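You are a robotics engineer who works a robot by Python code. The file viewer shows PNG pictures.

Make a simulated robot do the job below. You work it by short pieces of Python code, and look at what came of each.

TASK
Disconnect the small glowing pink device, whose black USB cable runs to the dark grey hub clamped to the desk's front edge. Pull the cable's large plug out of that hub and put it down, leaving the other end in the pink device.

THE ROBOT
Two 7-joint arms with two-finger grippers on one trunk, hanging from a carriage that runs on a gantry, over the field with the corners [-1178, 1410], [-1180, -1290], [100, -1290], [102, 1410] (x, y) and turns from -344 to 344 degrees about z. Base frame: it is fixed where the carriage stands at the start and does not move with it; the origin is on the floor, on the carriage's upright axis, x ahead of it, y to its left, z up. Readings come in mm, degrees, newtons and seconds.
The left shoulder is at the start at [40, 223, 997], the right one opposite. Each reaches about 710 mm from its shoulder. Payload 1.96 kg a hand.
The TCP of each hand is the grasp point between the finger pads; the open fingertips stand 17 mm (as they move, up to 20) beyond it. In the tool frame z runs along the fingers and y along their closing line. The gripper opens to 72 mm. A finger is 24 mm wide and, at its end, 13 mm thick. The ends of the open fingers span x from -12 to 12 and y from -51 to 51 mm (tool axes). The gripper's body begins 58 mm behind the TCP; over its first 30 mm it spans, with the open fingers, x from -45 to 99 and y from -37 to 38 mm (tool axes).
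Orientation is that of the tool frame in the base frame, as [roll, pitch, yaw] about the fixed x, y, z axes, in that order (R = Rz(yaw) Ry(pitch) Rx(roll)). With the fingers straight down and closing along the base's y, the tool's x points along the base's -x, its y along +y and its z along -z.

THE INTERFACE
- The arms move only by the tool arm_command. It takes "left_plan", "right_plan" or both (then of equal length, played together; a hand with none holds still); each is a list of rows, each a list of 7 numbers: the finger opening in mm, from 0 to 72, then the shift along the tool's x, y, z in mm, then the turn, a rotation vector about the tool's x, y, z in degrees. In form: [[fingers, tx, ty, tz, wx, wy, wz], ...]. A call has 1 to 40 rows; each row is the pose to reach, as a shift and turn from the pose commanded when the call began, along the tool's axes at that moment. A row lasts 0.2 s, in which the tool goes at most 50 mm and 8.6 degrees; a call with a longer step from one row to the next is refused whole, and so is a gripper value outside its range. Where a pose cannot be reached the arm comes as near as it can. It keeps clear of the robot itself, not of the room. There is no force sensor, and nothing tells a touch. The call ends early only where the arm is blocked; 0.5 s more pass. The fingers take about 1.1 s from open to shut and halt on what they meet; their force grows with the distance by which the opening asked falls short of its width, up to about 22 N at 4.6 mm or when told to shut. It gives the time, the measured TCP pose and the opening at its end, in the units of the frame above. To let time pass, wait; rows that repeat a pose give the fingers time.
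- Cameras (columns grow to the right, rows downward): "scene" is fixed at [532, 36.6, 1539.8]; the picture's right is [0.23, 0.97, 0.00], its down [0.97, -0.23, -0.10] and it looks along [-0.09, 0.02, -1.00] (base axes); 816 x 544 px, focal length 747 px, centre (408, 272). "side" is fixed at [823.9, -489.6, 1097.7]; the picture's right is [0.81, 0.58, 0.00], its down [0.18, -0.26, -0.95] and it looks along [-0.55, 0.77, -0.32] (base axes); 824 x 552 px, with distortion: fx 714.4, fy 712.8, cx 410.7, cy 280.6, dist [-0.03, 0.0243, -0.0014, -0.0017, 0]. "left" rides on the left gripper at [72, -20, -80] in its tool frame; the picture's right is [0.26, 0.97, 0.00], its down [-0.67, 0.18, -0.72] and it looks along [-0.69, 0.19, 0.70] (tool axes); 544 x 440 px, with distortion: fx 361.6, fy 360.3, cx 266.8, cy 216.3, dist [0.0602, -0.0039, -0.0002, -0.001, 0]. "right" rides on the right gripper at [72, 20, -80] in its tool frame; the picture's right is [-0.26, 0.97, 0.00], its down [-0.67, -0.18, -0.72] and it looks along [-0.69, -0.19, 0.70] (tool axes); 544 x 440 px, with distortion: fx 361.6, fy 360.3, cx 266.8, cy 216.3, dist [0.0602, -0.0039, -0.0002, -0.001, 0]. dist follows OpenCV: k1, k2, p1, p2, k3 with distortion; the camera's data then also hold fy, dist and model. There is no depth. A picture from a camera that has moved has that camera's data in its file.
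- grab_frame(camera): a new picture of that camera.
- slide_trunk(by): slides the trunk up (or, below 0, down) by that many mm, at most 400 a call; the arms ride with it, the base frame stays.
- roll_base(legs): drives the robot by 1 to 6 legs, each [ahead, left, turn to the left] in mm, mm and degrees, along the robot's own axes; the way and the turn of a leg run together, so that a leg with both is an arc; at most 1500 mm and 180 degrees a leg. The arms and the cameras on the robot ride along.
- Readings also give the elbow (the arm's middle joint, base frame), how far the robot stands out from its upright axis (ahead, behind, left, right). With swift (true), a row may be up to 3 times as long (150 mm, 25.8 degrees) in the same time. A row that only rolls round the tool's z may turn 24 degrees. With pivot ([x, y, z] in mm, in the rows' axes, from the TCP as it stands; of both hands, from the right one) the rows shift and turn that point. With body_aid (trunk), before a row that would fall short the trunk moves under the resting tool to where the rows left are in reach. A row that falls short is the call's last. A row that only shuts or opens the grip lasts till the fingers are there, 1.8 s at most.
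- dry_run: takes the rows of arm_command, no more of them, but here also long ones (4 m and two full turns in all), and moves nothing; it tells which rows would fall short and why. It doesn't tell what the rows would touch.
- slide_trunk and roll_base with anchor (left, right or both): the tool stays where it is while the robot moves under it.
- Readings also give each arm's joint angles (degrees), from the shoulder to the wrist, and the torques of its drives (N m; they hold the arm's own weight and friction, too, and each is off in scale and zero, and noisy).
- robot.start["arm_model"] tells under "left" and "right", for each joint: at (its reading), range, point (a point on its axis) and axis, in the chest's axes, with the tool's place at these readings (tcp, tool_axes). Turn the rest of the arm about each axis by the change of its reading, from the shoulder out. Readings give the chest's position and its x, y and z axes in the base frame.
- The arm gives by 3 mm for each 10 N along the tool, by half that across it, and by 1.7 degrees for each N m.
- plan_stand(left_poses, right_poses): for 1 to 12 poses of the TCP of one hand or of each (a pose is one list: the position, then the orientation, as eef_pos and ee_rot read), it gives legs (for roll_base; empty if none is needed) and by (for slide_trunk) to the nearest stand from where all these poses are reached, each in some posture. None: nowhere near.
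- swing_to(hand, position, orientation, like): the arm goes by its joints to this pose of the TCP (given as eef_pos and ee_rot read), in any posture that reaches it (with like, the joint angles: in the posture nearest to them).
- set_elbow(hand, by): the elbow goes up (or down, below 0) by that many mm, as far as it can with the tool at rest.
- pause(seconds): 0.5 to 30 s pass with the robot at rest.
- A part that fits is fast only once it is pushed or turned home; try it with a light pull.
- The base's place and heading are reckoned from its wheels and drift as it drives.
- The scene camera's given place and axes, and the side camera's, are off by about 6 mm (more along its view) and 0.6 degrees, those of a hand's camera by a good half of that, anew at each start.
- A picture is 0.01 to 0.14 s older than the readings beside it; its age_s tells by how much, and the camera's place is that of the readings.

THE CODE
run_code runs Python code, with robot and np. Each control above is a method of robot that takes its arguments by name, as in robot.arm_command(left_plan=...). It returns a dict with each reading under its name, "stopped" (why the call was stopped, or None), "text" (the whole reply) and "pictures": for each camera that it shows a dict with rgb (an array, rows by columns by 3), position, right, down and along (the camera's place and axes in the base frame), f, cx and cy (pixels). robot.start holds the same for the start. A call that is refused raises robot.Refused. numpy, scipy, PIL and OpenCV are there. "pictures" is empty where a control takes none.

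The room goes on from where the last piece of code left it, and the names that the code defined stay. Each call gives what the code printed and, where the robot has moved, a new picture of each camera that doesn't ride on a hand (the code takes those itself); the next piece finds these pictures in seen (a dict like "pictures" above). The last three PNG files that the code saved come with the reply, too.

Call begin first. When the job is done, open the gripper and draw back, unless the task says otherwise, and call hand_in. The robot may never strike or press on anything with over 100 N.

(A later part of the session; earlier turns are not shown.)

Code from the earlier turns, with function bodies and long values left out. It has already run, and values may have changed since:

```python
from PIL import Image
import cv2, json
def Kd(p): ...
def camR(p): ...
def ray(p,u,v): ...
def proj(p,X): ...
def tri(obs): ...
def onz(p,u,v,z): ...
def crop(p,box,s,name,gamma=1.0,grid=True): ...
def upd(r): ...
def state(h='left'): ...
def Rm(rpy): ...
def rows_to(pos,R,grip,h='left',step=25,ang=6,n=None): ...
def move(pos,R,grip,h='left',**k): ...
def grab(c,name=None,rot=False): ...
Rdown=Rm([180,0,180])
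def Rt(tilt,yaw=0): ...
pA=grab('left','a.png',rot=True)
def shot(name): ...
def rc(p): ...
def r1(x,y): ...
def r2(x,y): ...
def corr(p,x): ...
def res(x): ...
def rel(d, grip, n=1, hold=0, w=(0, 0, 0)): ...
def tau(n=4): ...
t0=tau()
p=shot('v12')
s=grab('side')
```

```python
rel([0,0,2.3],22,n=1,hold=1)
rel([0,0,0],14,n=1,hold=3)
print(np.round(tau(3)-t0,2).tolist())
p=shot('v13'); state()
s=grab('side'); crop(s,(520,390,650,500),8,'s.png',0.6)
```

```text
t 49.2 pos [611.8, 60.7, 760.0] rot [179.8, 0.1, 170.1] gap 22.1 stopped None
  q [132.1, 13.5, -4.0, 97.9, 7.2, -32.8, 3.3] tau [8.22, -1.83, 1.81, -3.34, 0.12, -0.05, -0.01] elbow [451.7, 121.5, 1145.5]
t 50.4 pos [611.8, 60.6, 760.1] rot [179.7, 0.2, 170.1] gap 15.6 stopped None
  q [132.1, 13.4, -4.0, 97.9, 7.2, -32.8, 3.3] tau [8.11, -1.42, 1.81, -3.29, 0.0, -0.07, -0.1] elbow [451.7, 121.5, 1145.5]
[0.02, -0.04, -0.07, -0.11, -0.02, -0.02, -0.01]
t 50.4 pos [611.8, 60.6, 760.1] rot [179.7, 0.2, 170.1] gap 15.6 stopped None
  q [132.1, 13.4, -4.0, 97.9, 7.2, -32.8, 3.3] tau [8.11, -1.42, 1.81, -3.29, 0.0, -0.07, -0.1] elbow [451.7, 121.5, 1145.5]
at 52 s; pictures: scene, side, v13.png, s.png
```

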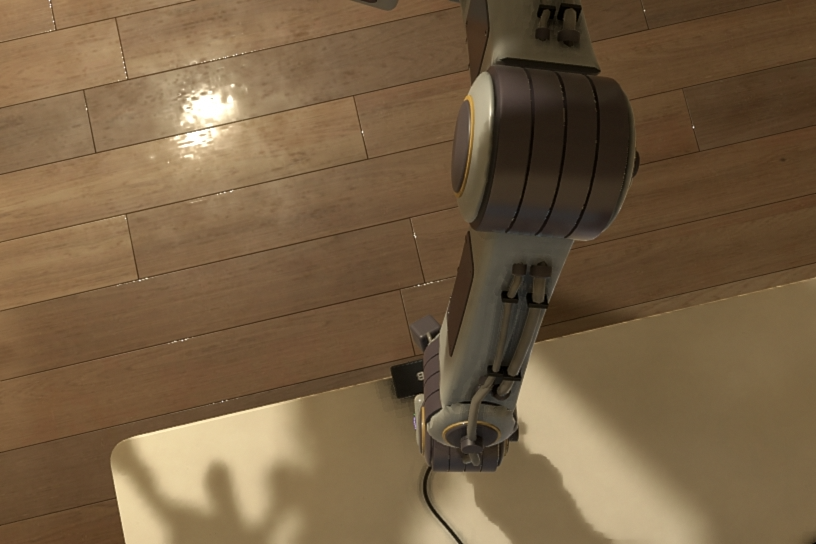

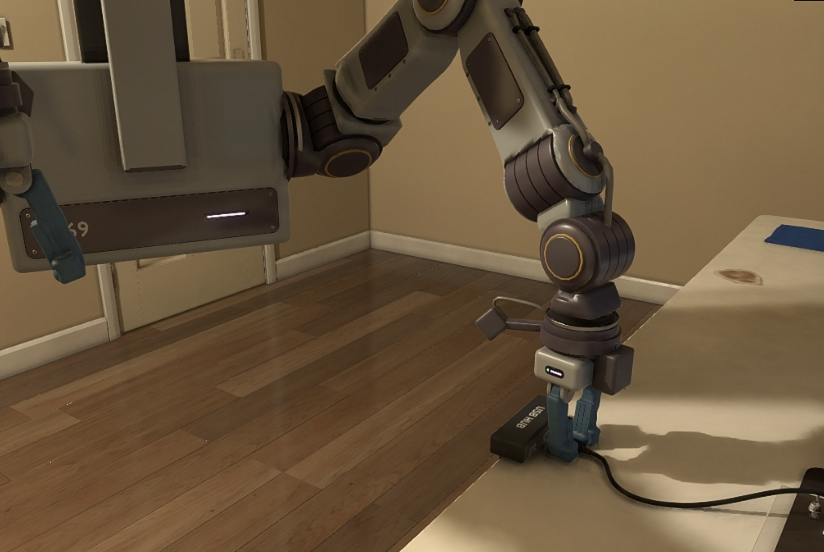

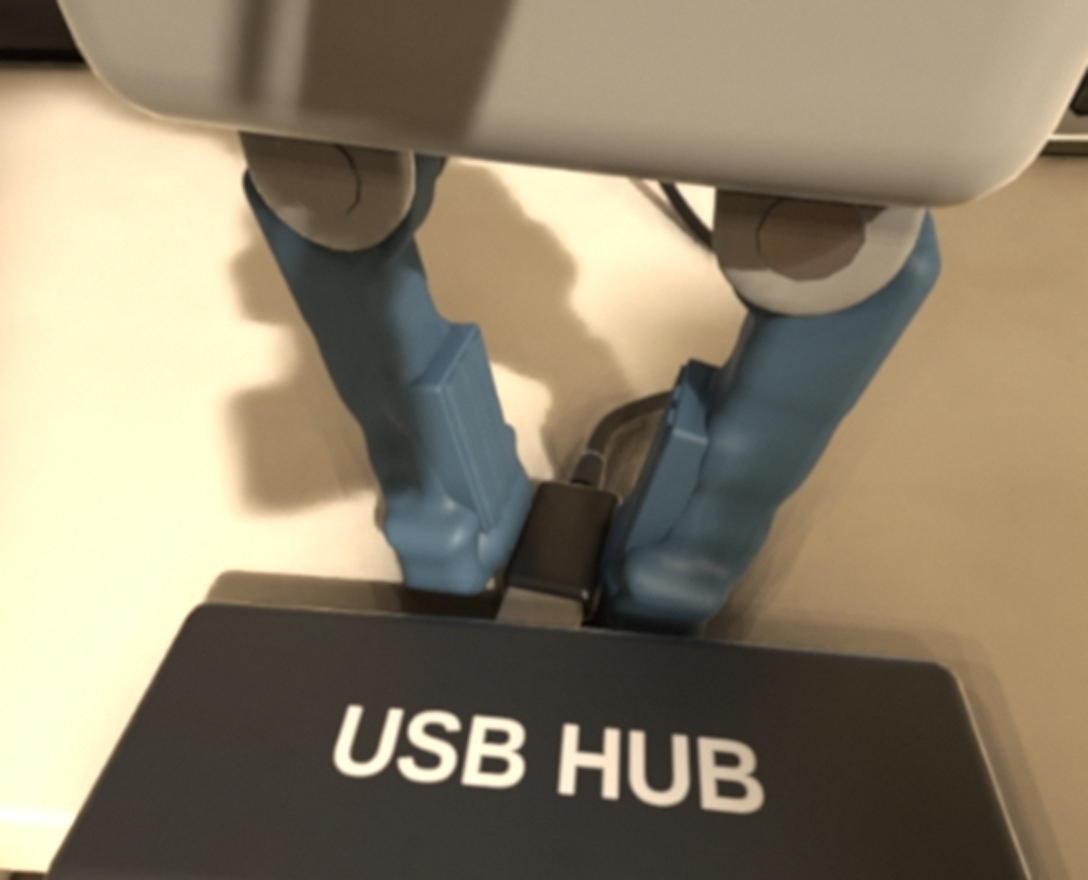

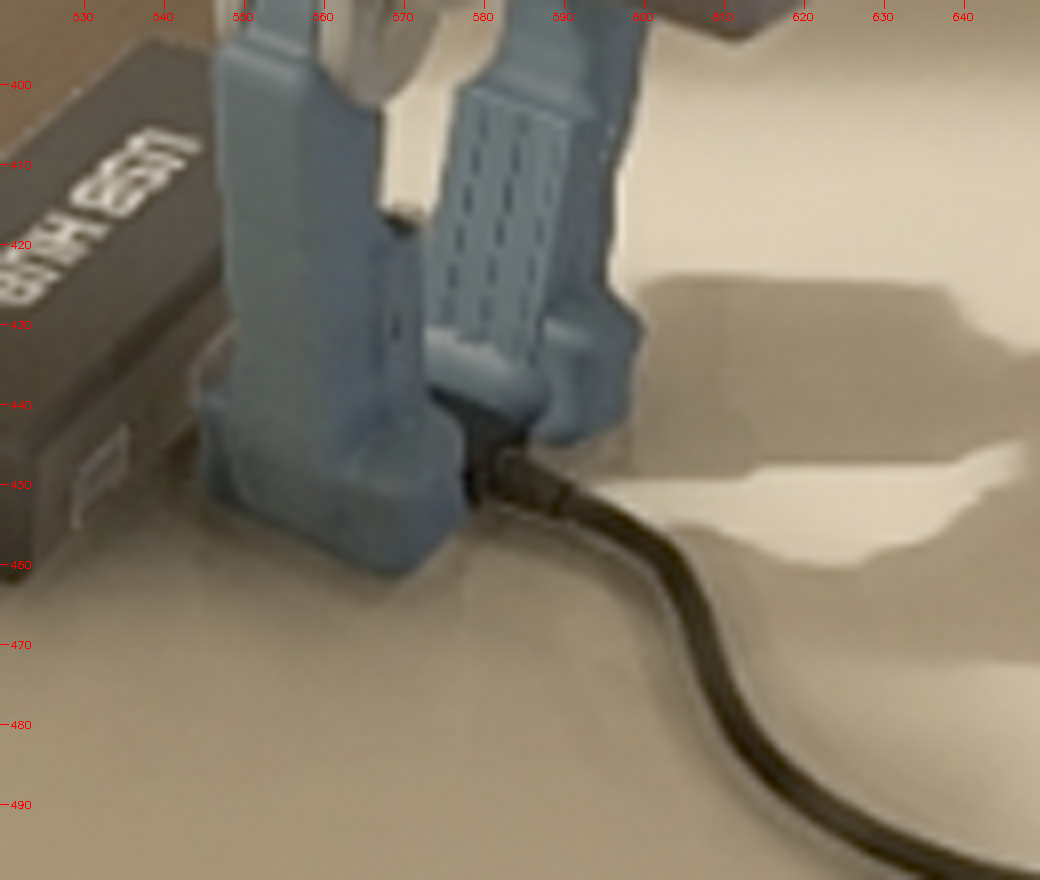

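```python
rel([1,0,2],14,n=2)
rel([24,0,0],14,n=8)
p=shot('v14'); state()
s=grab('side'); crop(s,(520,390,824,552),3,'s.png',0.6)
```

```text
t 53.1 pos [613.1, 60.2, 761.0] rot [179.7, 0.2, 170.1] gap 15.6 stopped None
  q [132.3, 13.4, -4.1, 97.8, 7.3, -33.2, 3.3] tau [8.59, -1.71, 1.74, -3.4, 0.02, -0.13, -0.09] elbow [454.4, 121.2, 1147.9]
t 55.0 pos [637.4, 60.6, 761.6] rot [179.7, 0.1, 170.1] gap 15.6 stopped None
  q [129.0, 13.9, -4.5, 90.4, 6.7, -37.3, 2.2] tau [8.36, -1.18, 1.5, -3.85, -0.03, -0.01, -0.11] elbow [456.8, 121.7, 1134.4]
t 55.0 pos [637.4, 60.6, 761.6] rot [179.7, 0.1, 170.1] gap 15.6 stopped None
  q [129.0, 13.9, -4.5, 90.4, 6.7, -37.3, 2.2] tau [8.36, -1.18, 1.5, -3.85, -0.03, -0.01, -0.11] elbow [456.8, 121.7, 1134.4]
at 56 s; pictures: scene, side, v14.png, s.png
```

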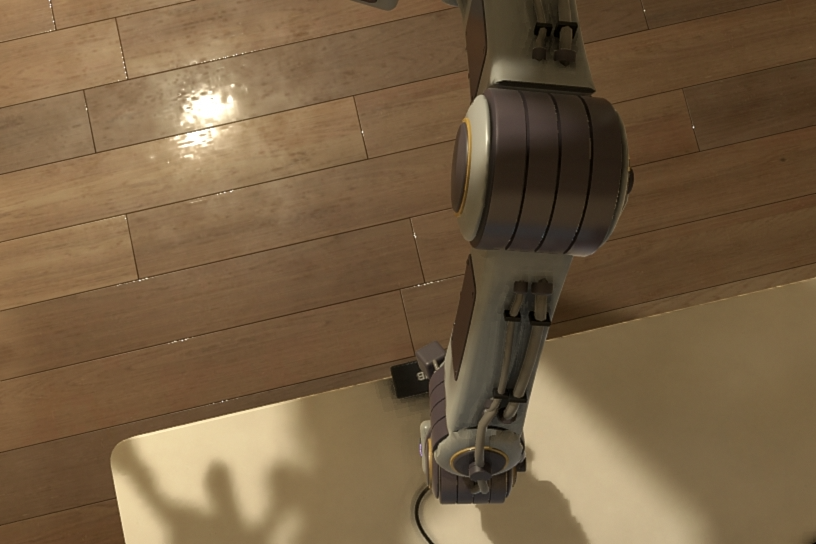

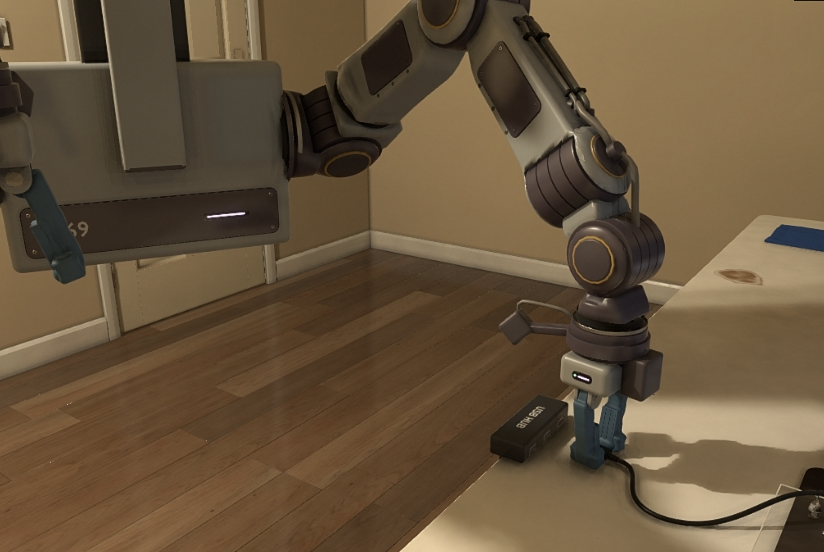

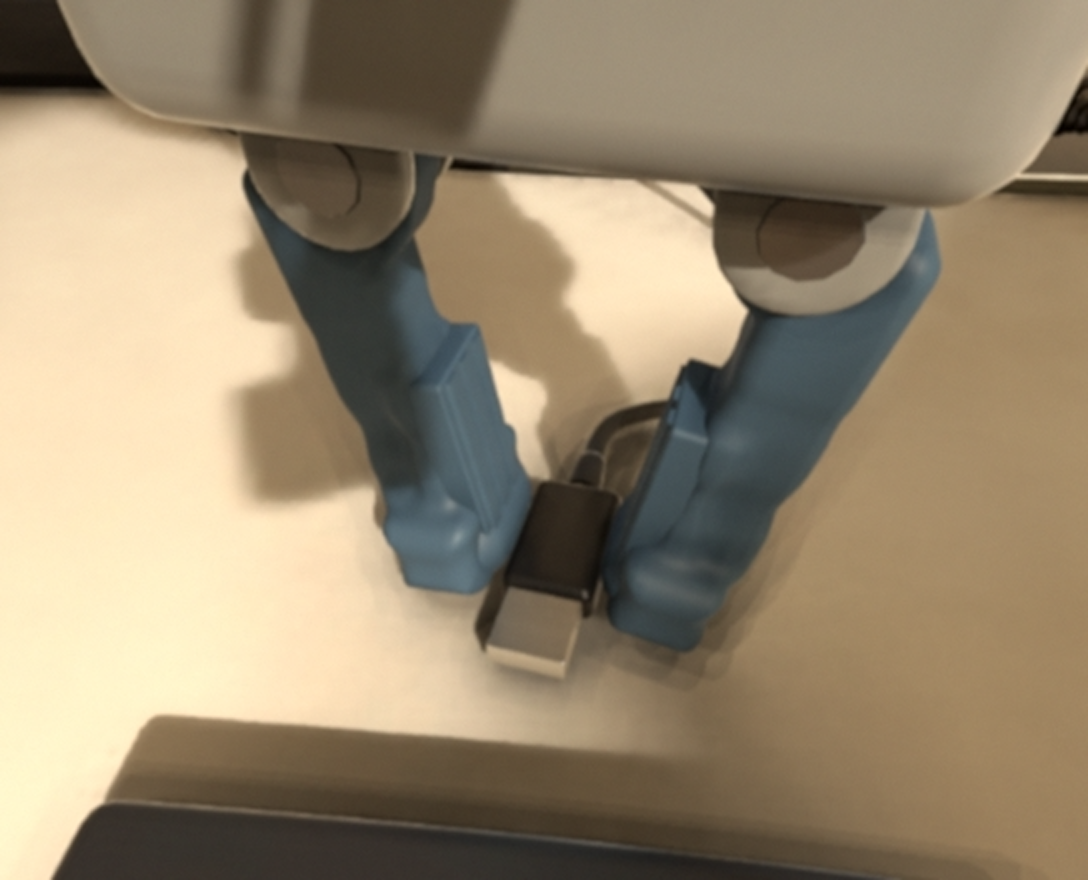

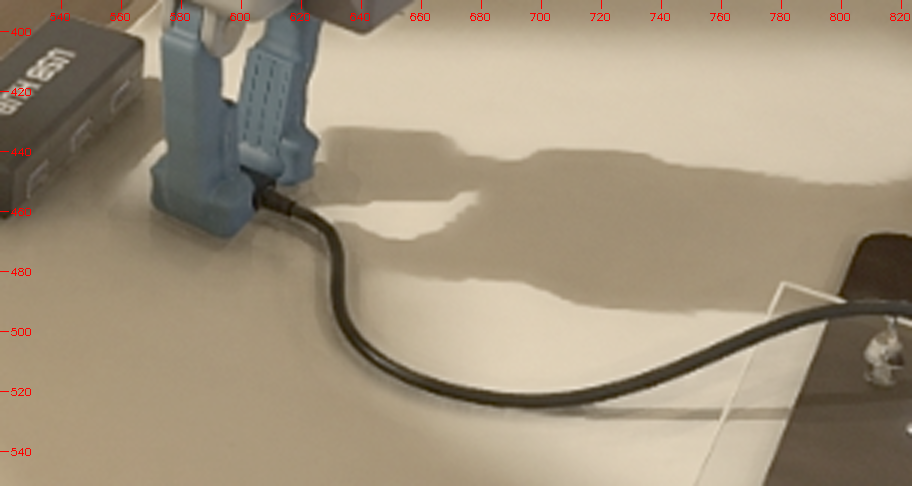

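```python
rel([0,-5,1.5],14,n=2)
rel([0,-60,0],14,n=14)
p=shot('v15'); state()
s=grab('side'); crop(s,(480,390,824,552),3,'s.png',0.6)
```

```text
t 56.3 pos [636.8, 57.1, 762.5] rot [179.7, 0.1, 170.1] gap 15.6 stopped None
  q [129.0, 13.5, -4.0, 90.1, 6.9, -37.6, 2.7] tau [9.05, -1.58, 1.9, -3.82, 0.11, -0.1, -0.01] elbow [458.6, 122.6, 1136.3]
t 59.5 pos [637.0, -3.5, 764.8] rot [179.7, 0.1, 170.2] gap 15.6 stopped None
  q [124.6, 7.9, 2.2, 82.5, 8.7, -41.6, 9.0] tau [9.04, -0.92, 2.16, -4.04, 0.04, -0.09, -0.08] elbow [454.9, 86.3, 1122.2]
t 59.5 pos [637.0, -3.5, 764.8] rot [179.7, 0.1, 170.2] gap 15.6 stopped None
  q [124.6, 7.9, 2.2, 82.5, 8.7, -41.6, 9.0] tau [9.04, -0.92, 2.16, -4.04, 0.04, -0.09, -0.08] elbow [454.9, 86.3, 1122.2]
at 60 s; pictures: scene, side, v15.png, s.png
```

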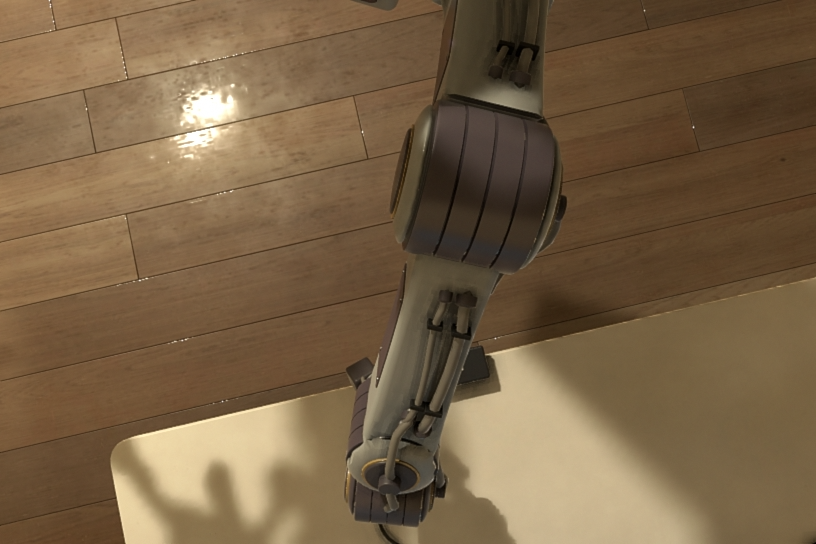

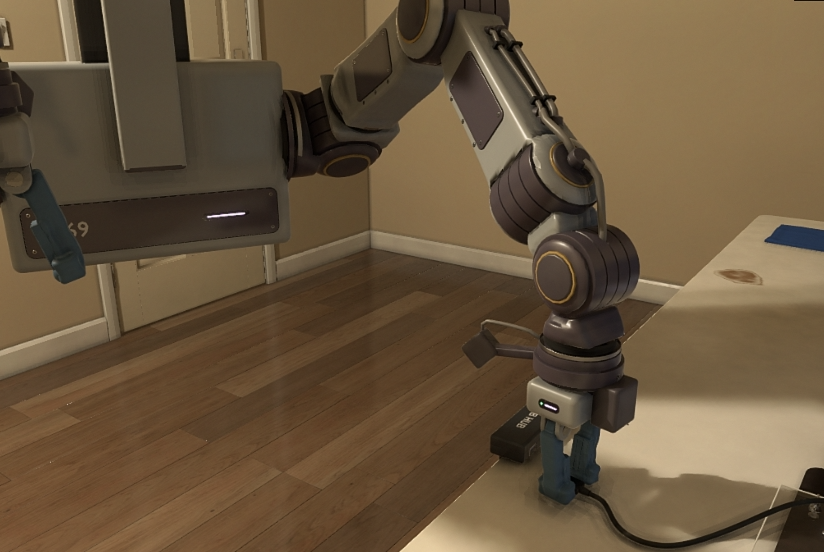

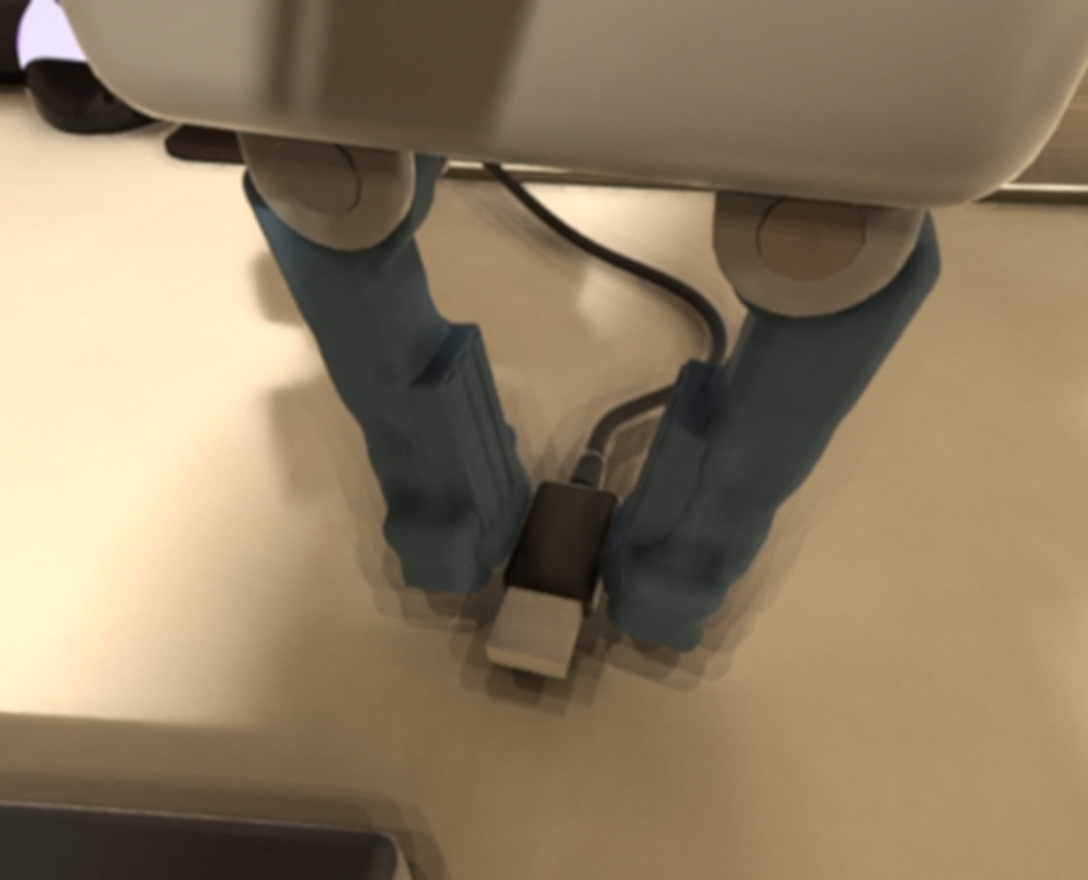

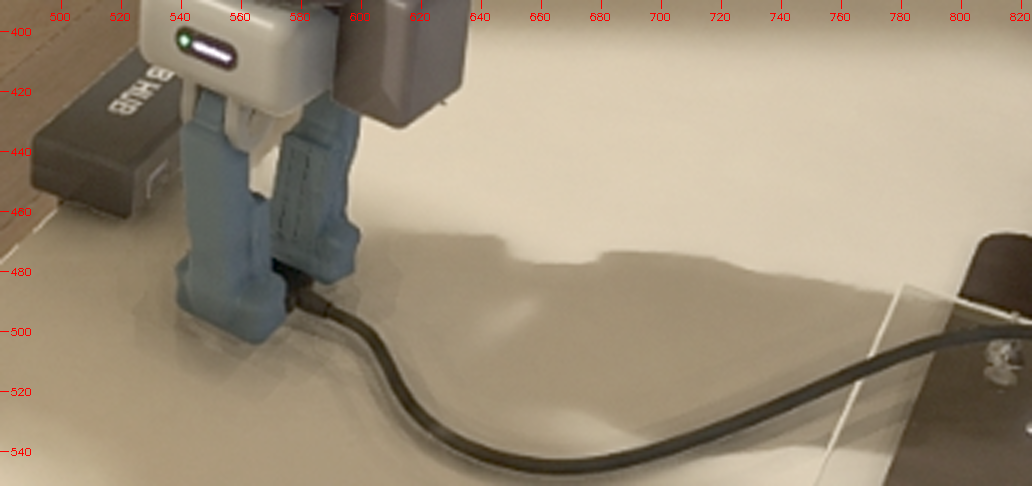

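```python
rel([0,0,-3.2],14,n=3,hold=1)
rel([0,0,0],19,n=1,hold=2)
rel([0,0,1.5],30,n=2,hold=2)
pr=shot('v16')
rel([0,0,50],30,n=8)
p=shot('v17'); state()
s=grab('side'); crop(s,(480,390,824,552),3,'s.png',0.6)
```

```text
t 60.9 pos [637.5, -4.2, 760.6] rot [179.7, 0.1, 170.2] gap 15.6 stopped None
  q [124.1, 7.9, 2.3, 82.4, 8.6, -41.3, 9.0] tau [9.08, -0.25, 1.88, -3.98, -0.11, 0.09, -0.08] elbow [457.3, 86.8, 1121.0]
t 61.9 pos [637.6, -4.2, 760.8] rot [179.7, 0.2, 170.2] gap 18.8 stopped None
  q [124.1, 7.9, 2.3, 82.4, 8.6, -41.3, 9.0] tau [8.97, -0.58, 1.79, -3.6, -0.02, 0.02, -0.09] elbow [457.3, 86.8, 1121.0]
t 63.1 pos [636.4, -4.3, 760.8] rot [179.7, 0.2, 170.2] gap 29.5 stopped None
  q [124.3, 7.9, 2.2, 82.4, 8.6, -41.4, 9.0] tau [9.54, -0.66, 1.85, -3.72, -0.01, -0.05, -0.11] elbow [460.7, 87.9, 1118.2]
t 65.7 pos [636.8, -4.4, 811.5] rot [179.7, 0.2, 170.2] gap 29.5 stopped None
  q [131.7, 7.4, 1.8, 84.0, 9.5, -47.1, 8.7] tau [9.39, -1.02, 1.58, -4.12, 0.09, -0.11, -0.09] elbow [438.8, 97.1, 1146.1]
t 65.7 pos [636.8, -4.4, 811.5] rot [179.7, 0.2, 170.2] gap 29.5 stopped None
  q [131.7, 7.4, 1.8, 84.0, 9.5, -47.1, 8.7] tau [9.39, -1.02, 1.58, -4.12, 0.09, -0.11, -0.09] elbow [438.8, 97.1, 1146.1]
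at 66 s; pictures: scene, side, v16.png, v17.png, s.png
```

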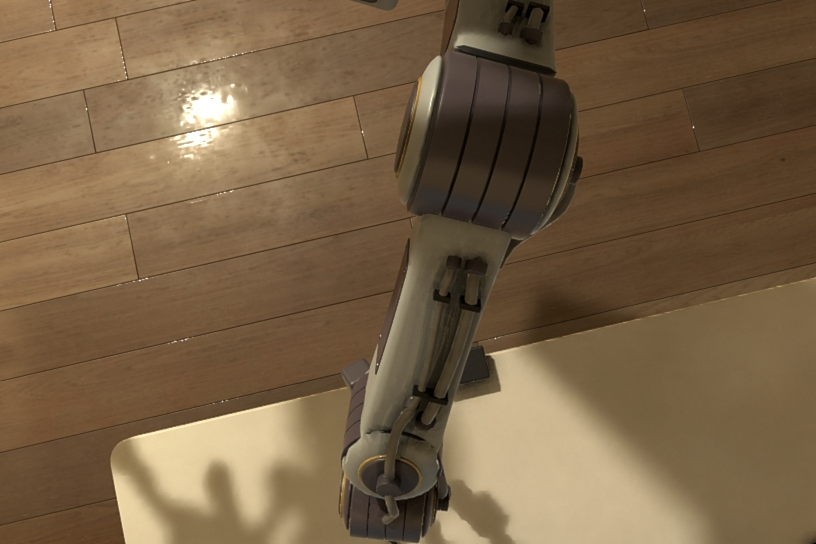

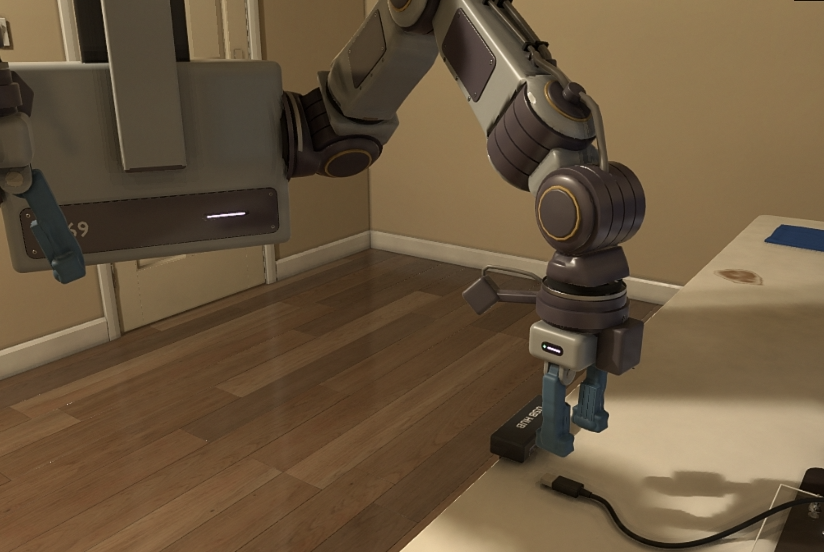

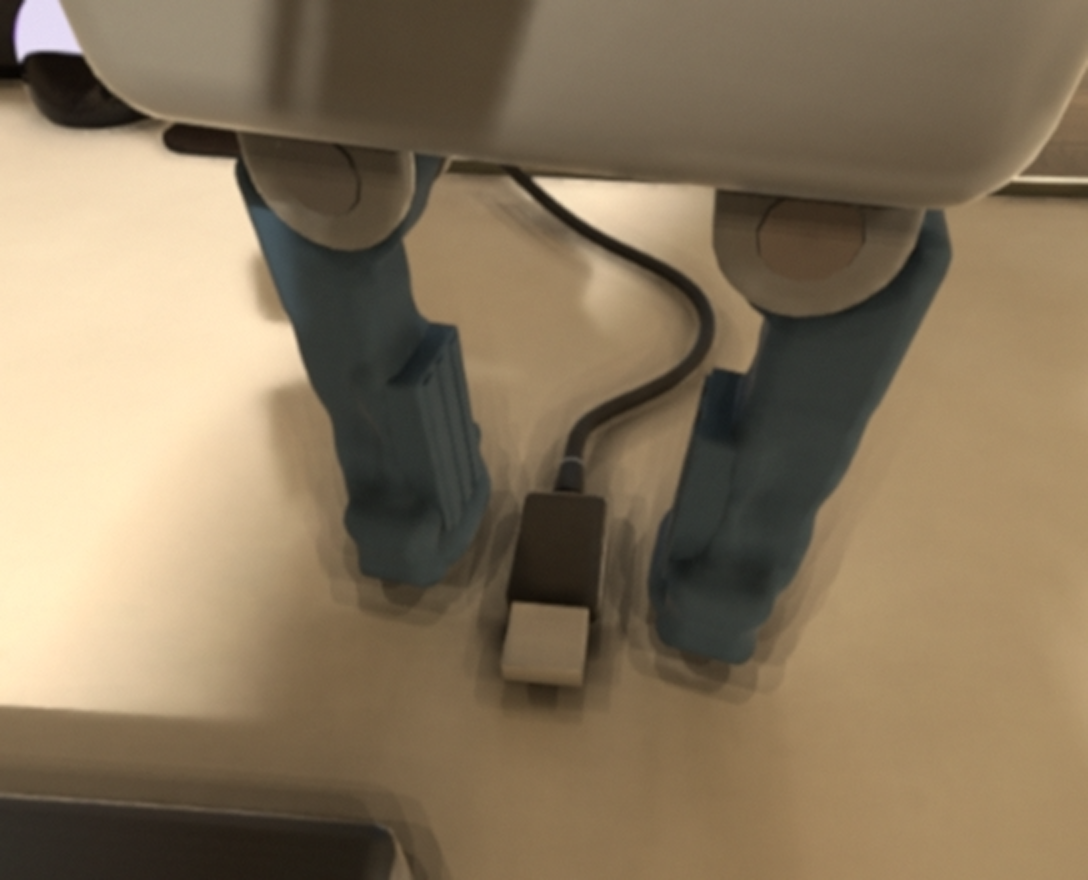

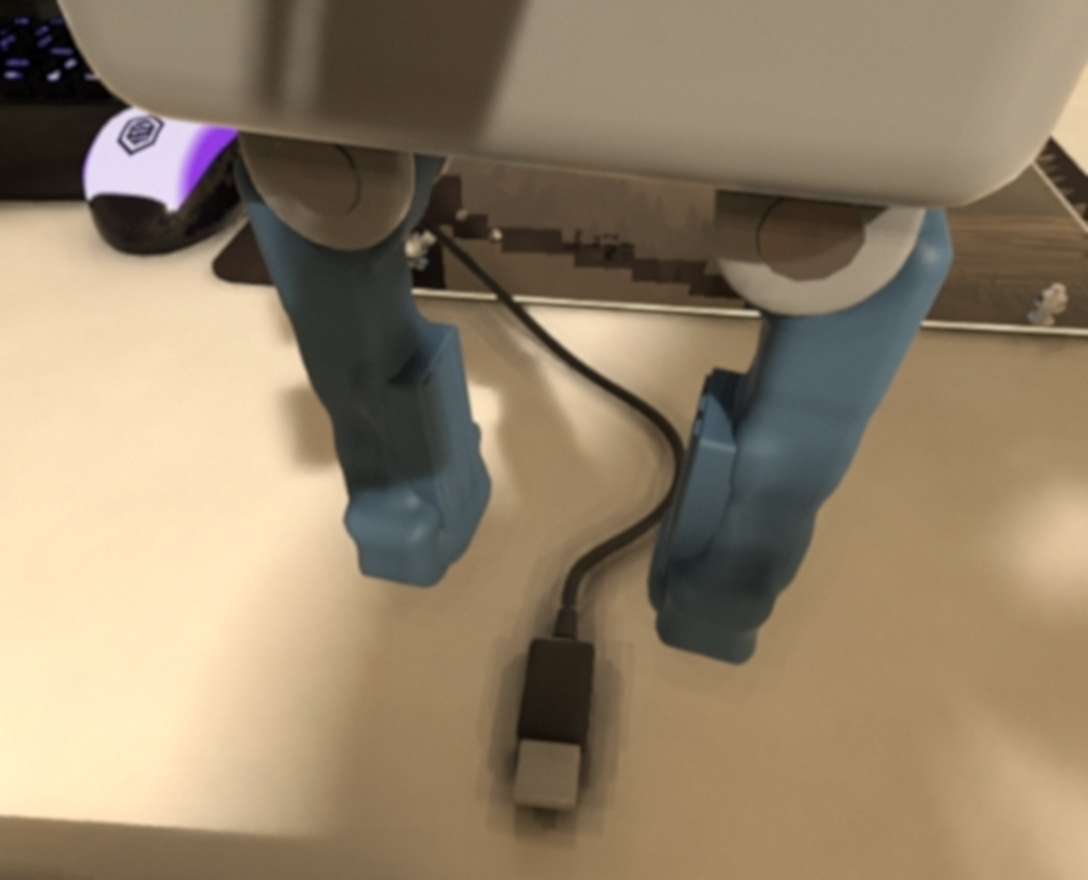

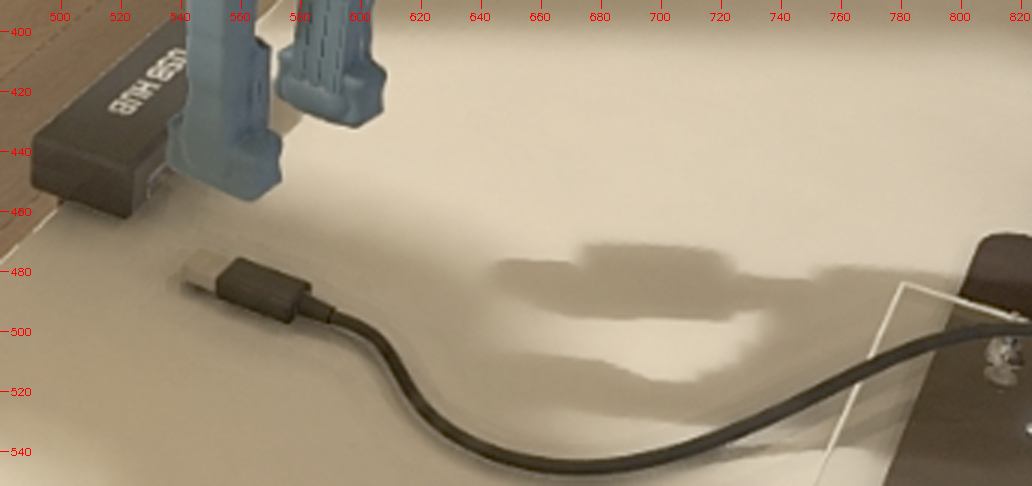

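```python
move([620,10,880],Rt(0,-10),72,step=20)
move([600,20,950],Rt(25,-10),72)
pZ=shot('v18')
a=rc(pA)['rgb'][220:400,160:420];b=rc(pZ)['rgb'][220:400,160:420]
Image.fromarray(cv2.resize(np.vstack([a,b]),None,fx=3,fy=3,interpolation=cv2.INTER_CUBIC)).save('cmp.png')
move([470,100,955],Rt(0,-20),72)
upd(robot.pause(seconds=3)); state()
```

```text
t 67.5 pos [620.8, 12.0, 879.1] rot [179.8, 0.3, 170.1] gap 71.8 stopped None
  q [144.6, 7.3, 0.3, 90.5, 10.6, -53.2, 7.4] tau [8.43, -1.21, 2.13, -4.29, 0.13, -0.09, -0.02] elbow [406.4, 115.4, 1190.5]
t 69.1 pos [601.3, 18.3, 951.9] rot [-179.8, 24.7, 170.1] gap 71.8 stopped None
  q [167.6, 3.7, 1.1, 113.3, 13.3, -30.0, 10.3] tau [5.91, 0.03, 1.5, -4.37, 0.09, 0.53, -0.04] elbow [322.9, 144.6, 1244.9]
t 71.5 pos [471.0, 101.1, 952.6] rot [-179.8, 0.3, 159.7] gap 71.8 stopped None
  q [170.0, 48.7, 41.4, 127.8, 79.8, -47.0, -18.7] tau [3.25, -3.52, 6.33, -3.37, 0.12, -0.1, -0.11] elbow [381.9, 304.4, 1174.1]
t 74.5 pos [471.0, 101.2, 952.5] rot [-179.9, 0.1, 159.7] gap 71.8 stopped None
  q [169.9, 48.5, 41.3, 127.7, 79.8, -47.1, -18.8] tau [3.42, -3.18, 6.61, -3.14, 0.01, -0.05, -0.08] elbow [379.6, 304.1, 1176.4]
at 74 s; pictures: scene, side, v18.png, cmp.png
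```

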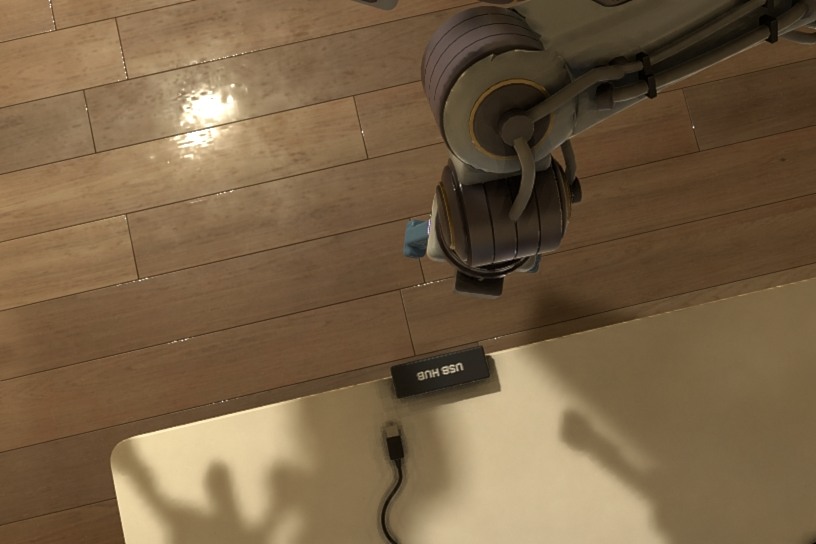

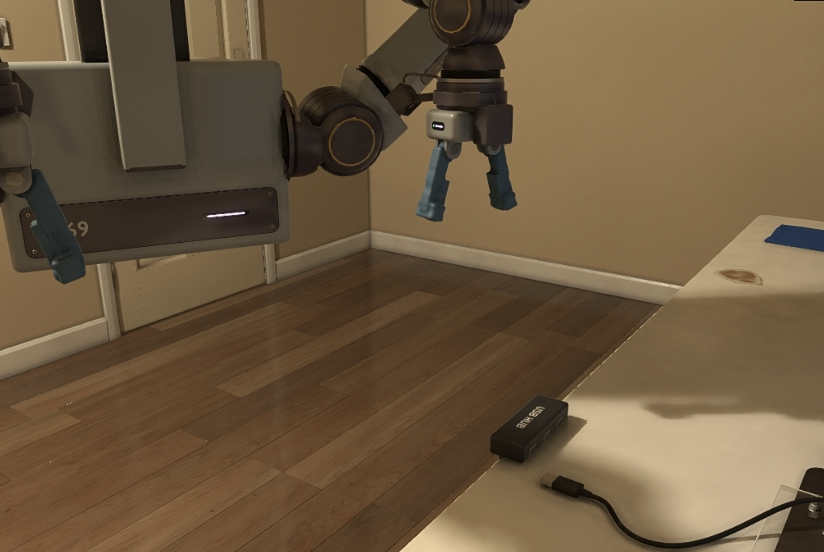

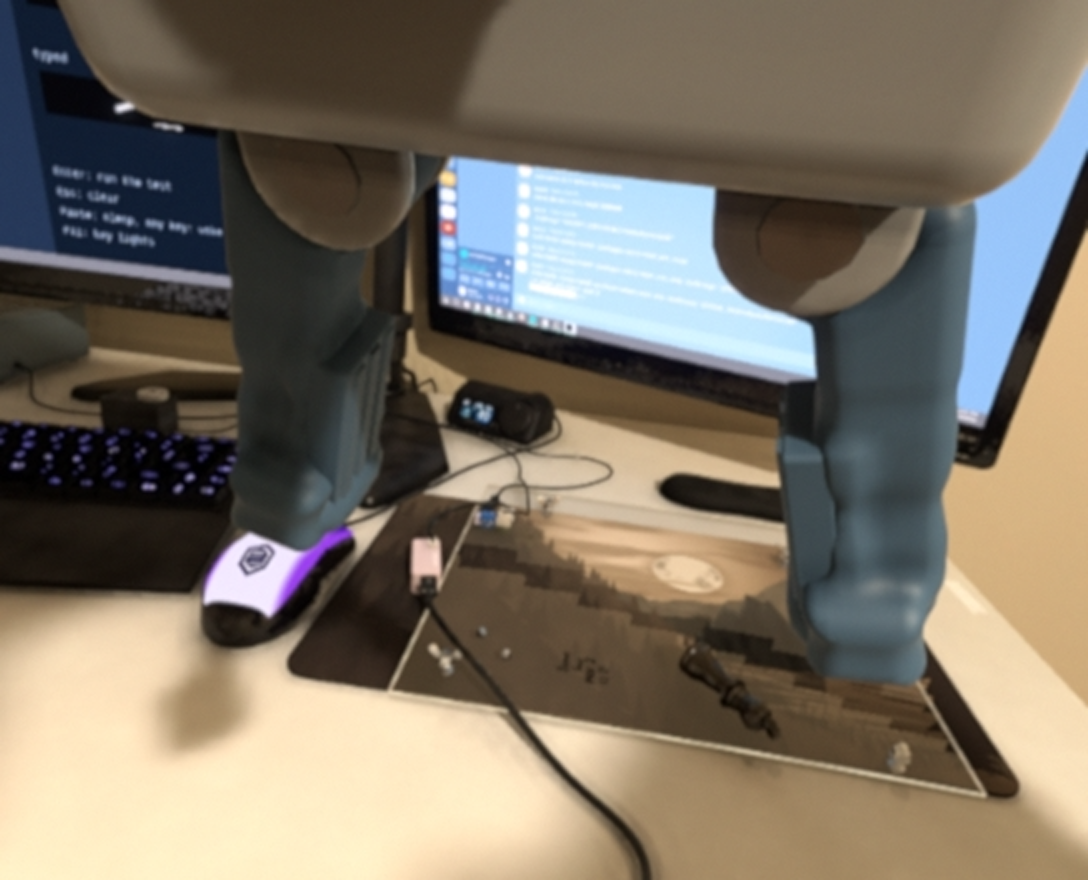

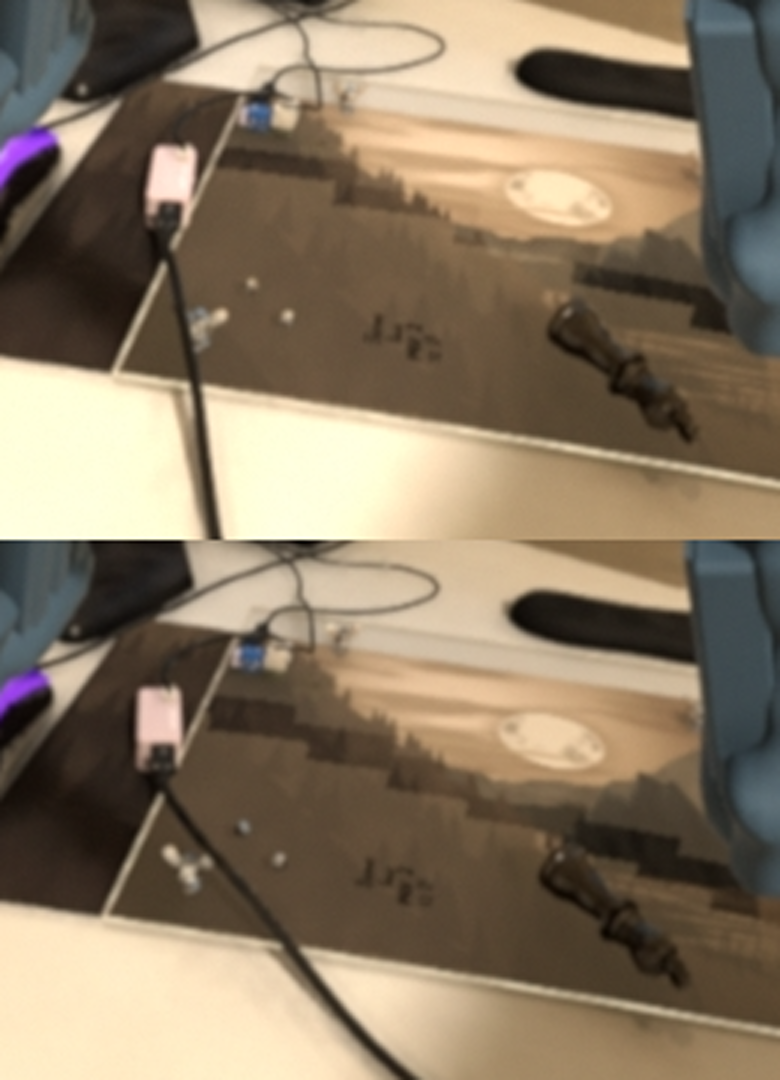

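Request:
hand_in()

```text
Handed in.
```

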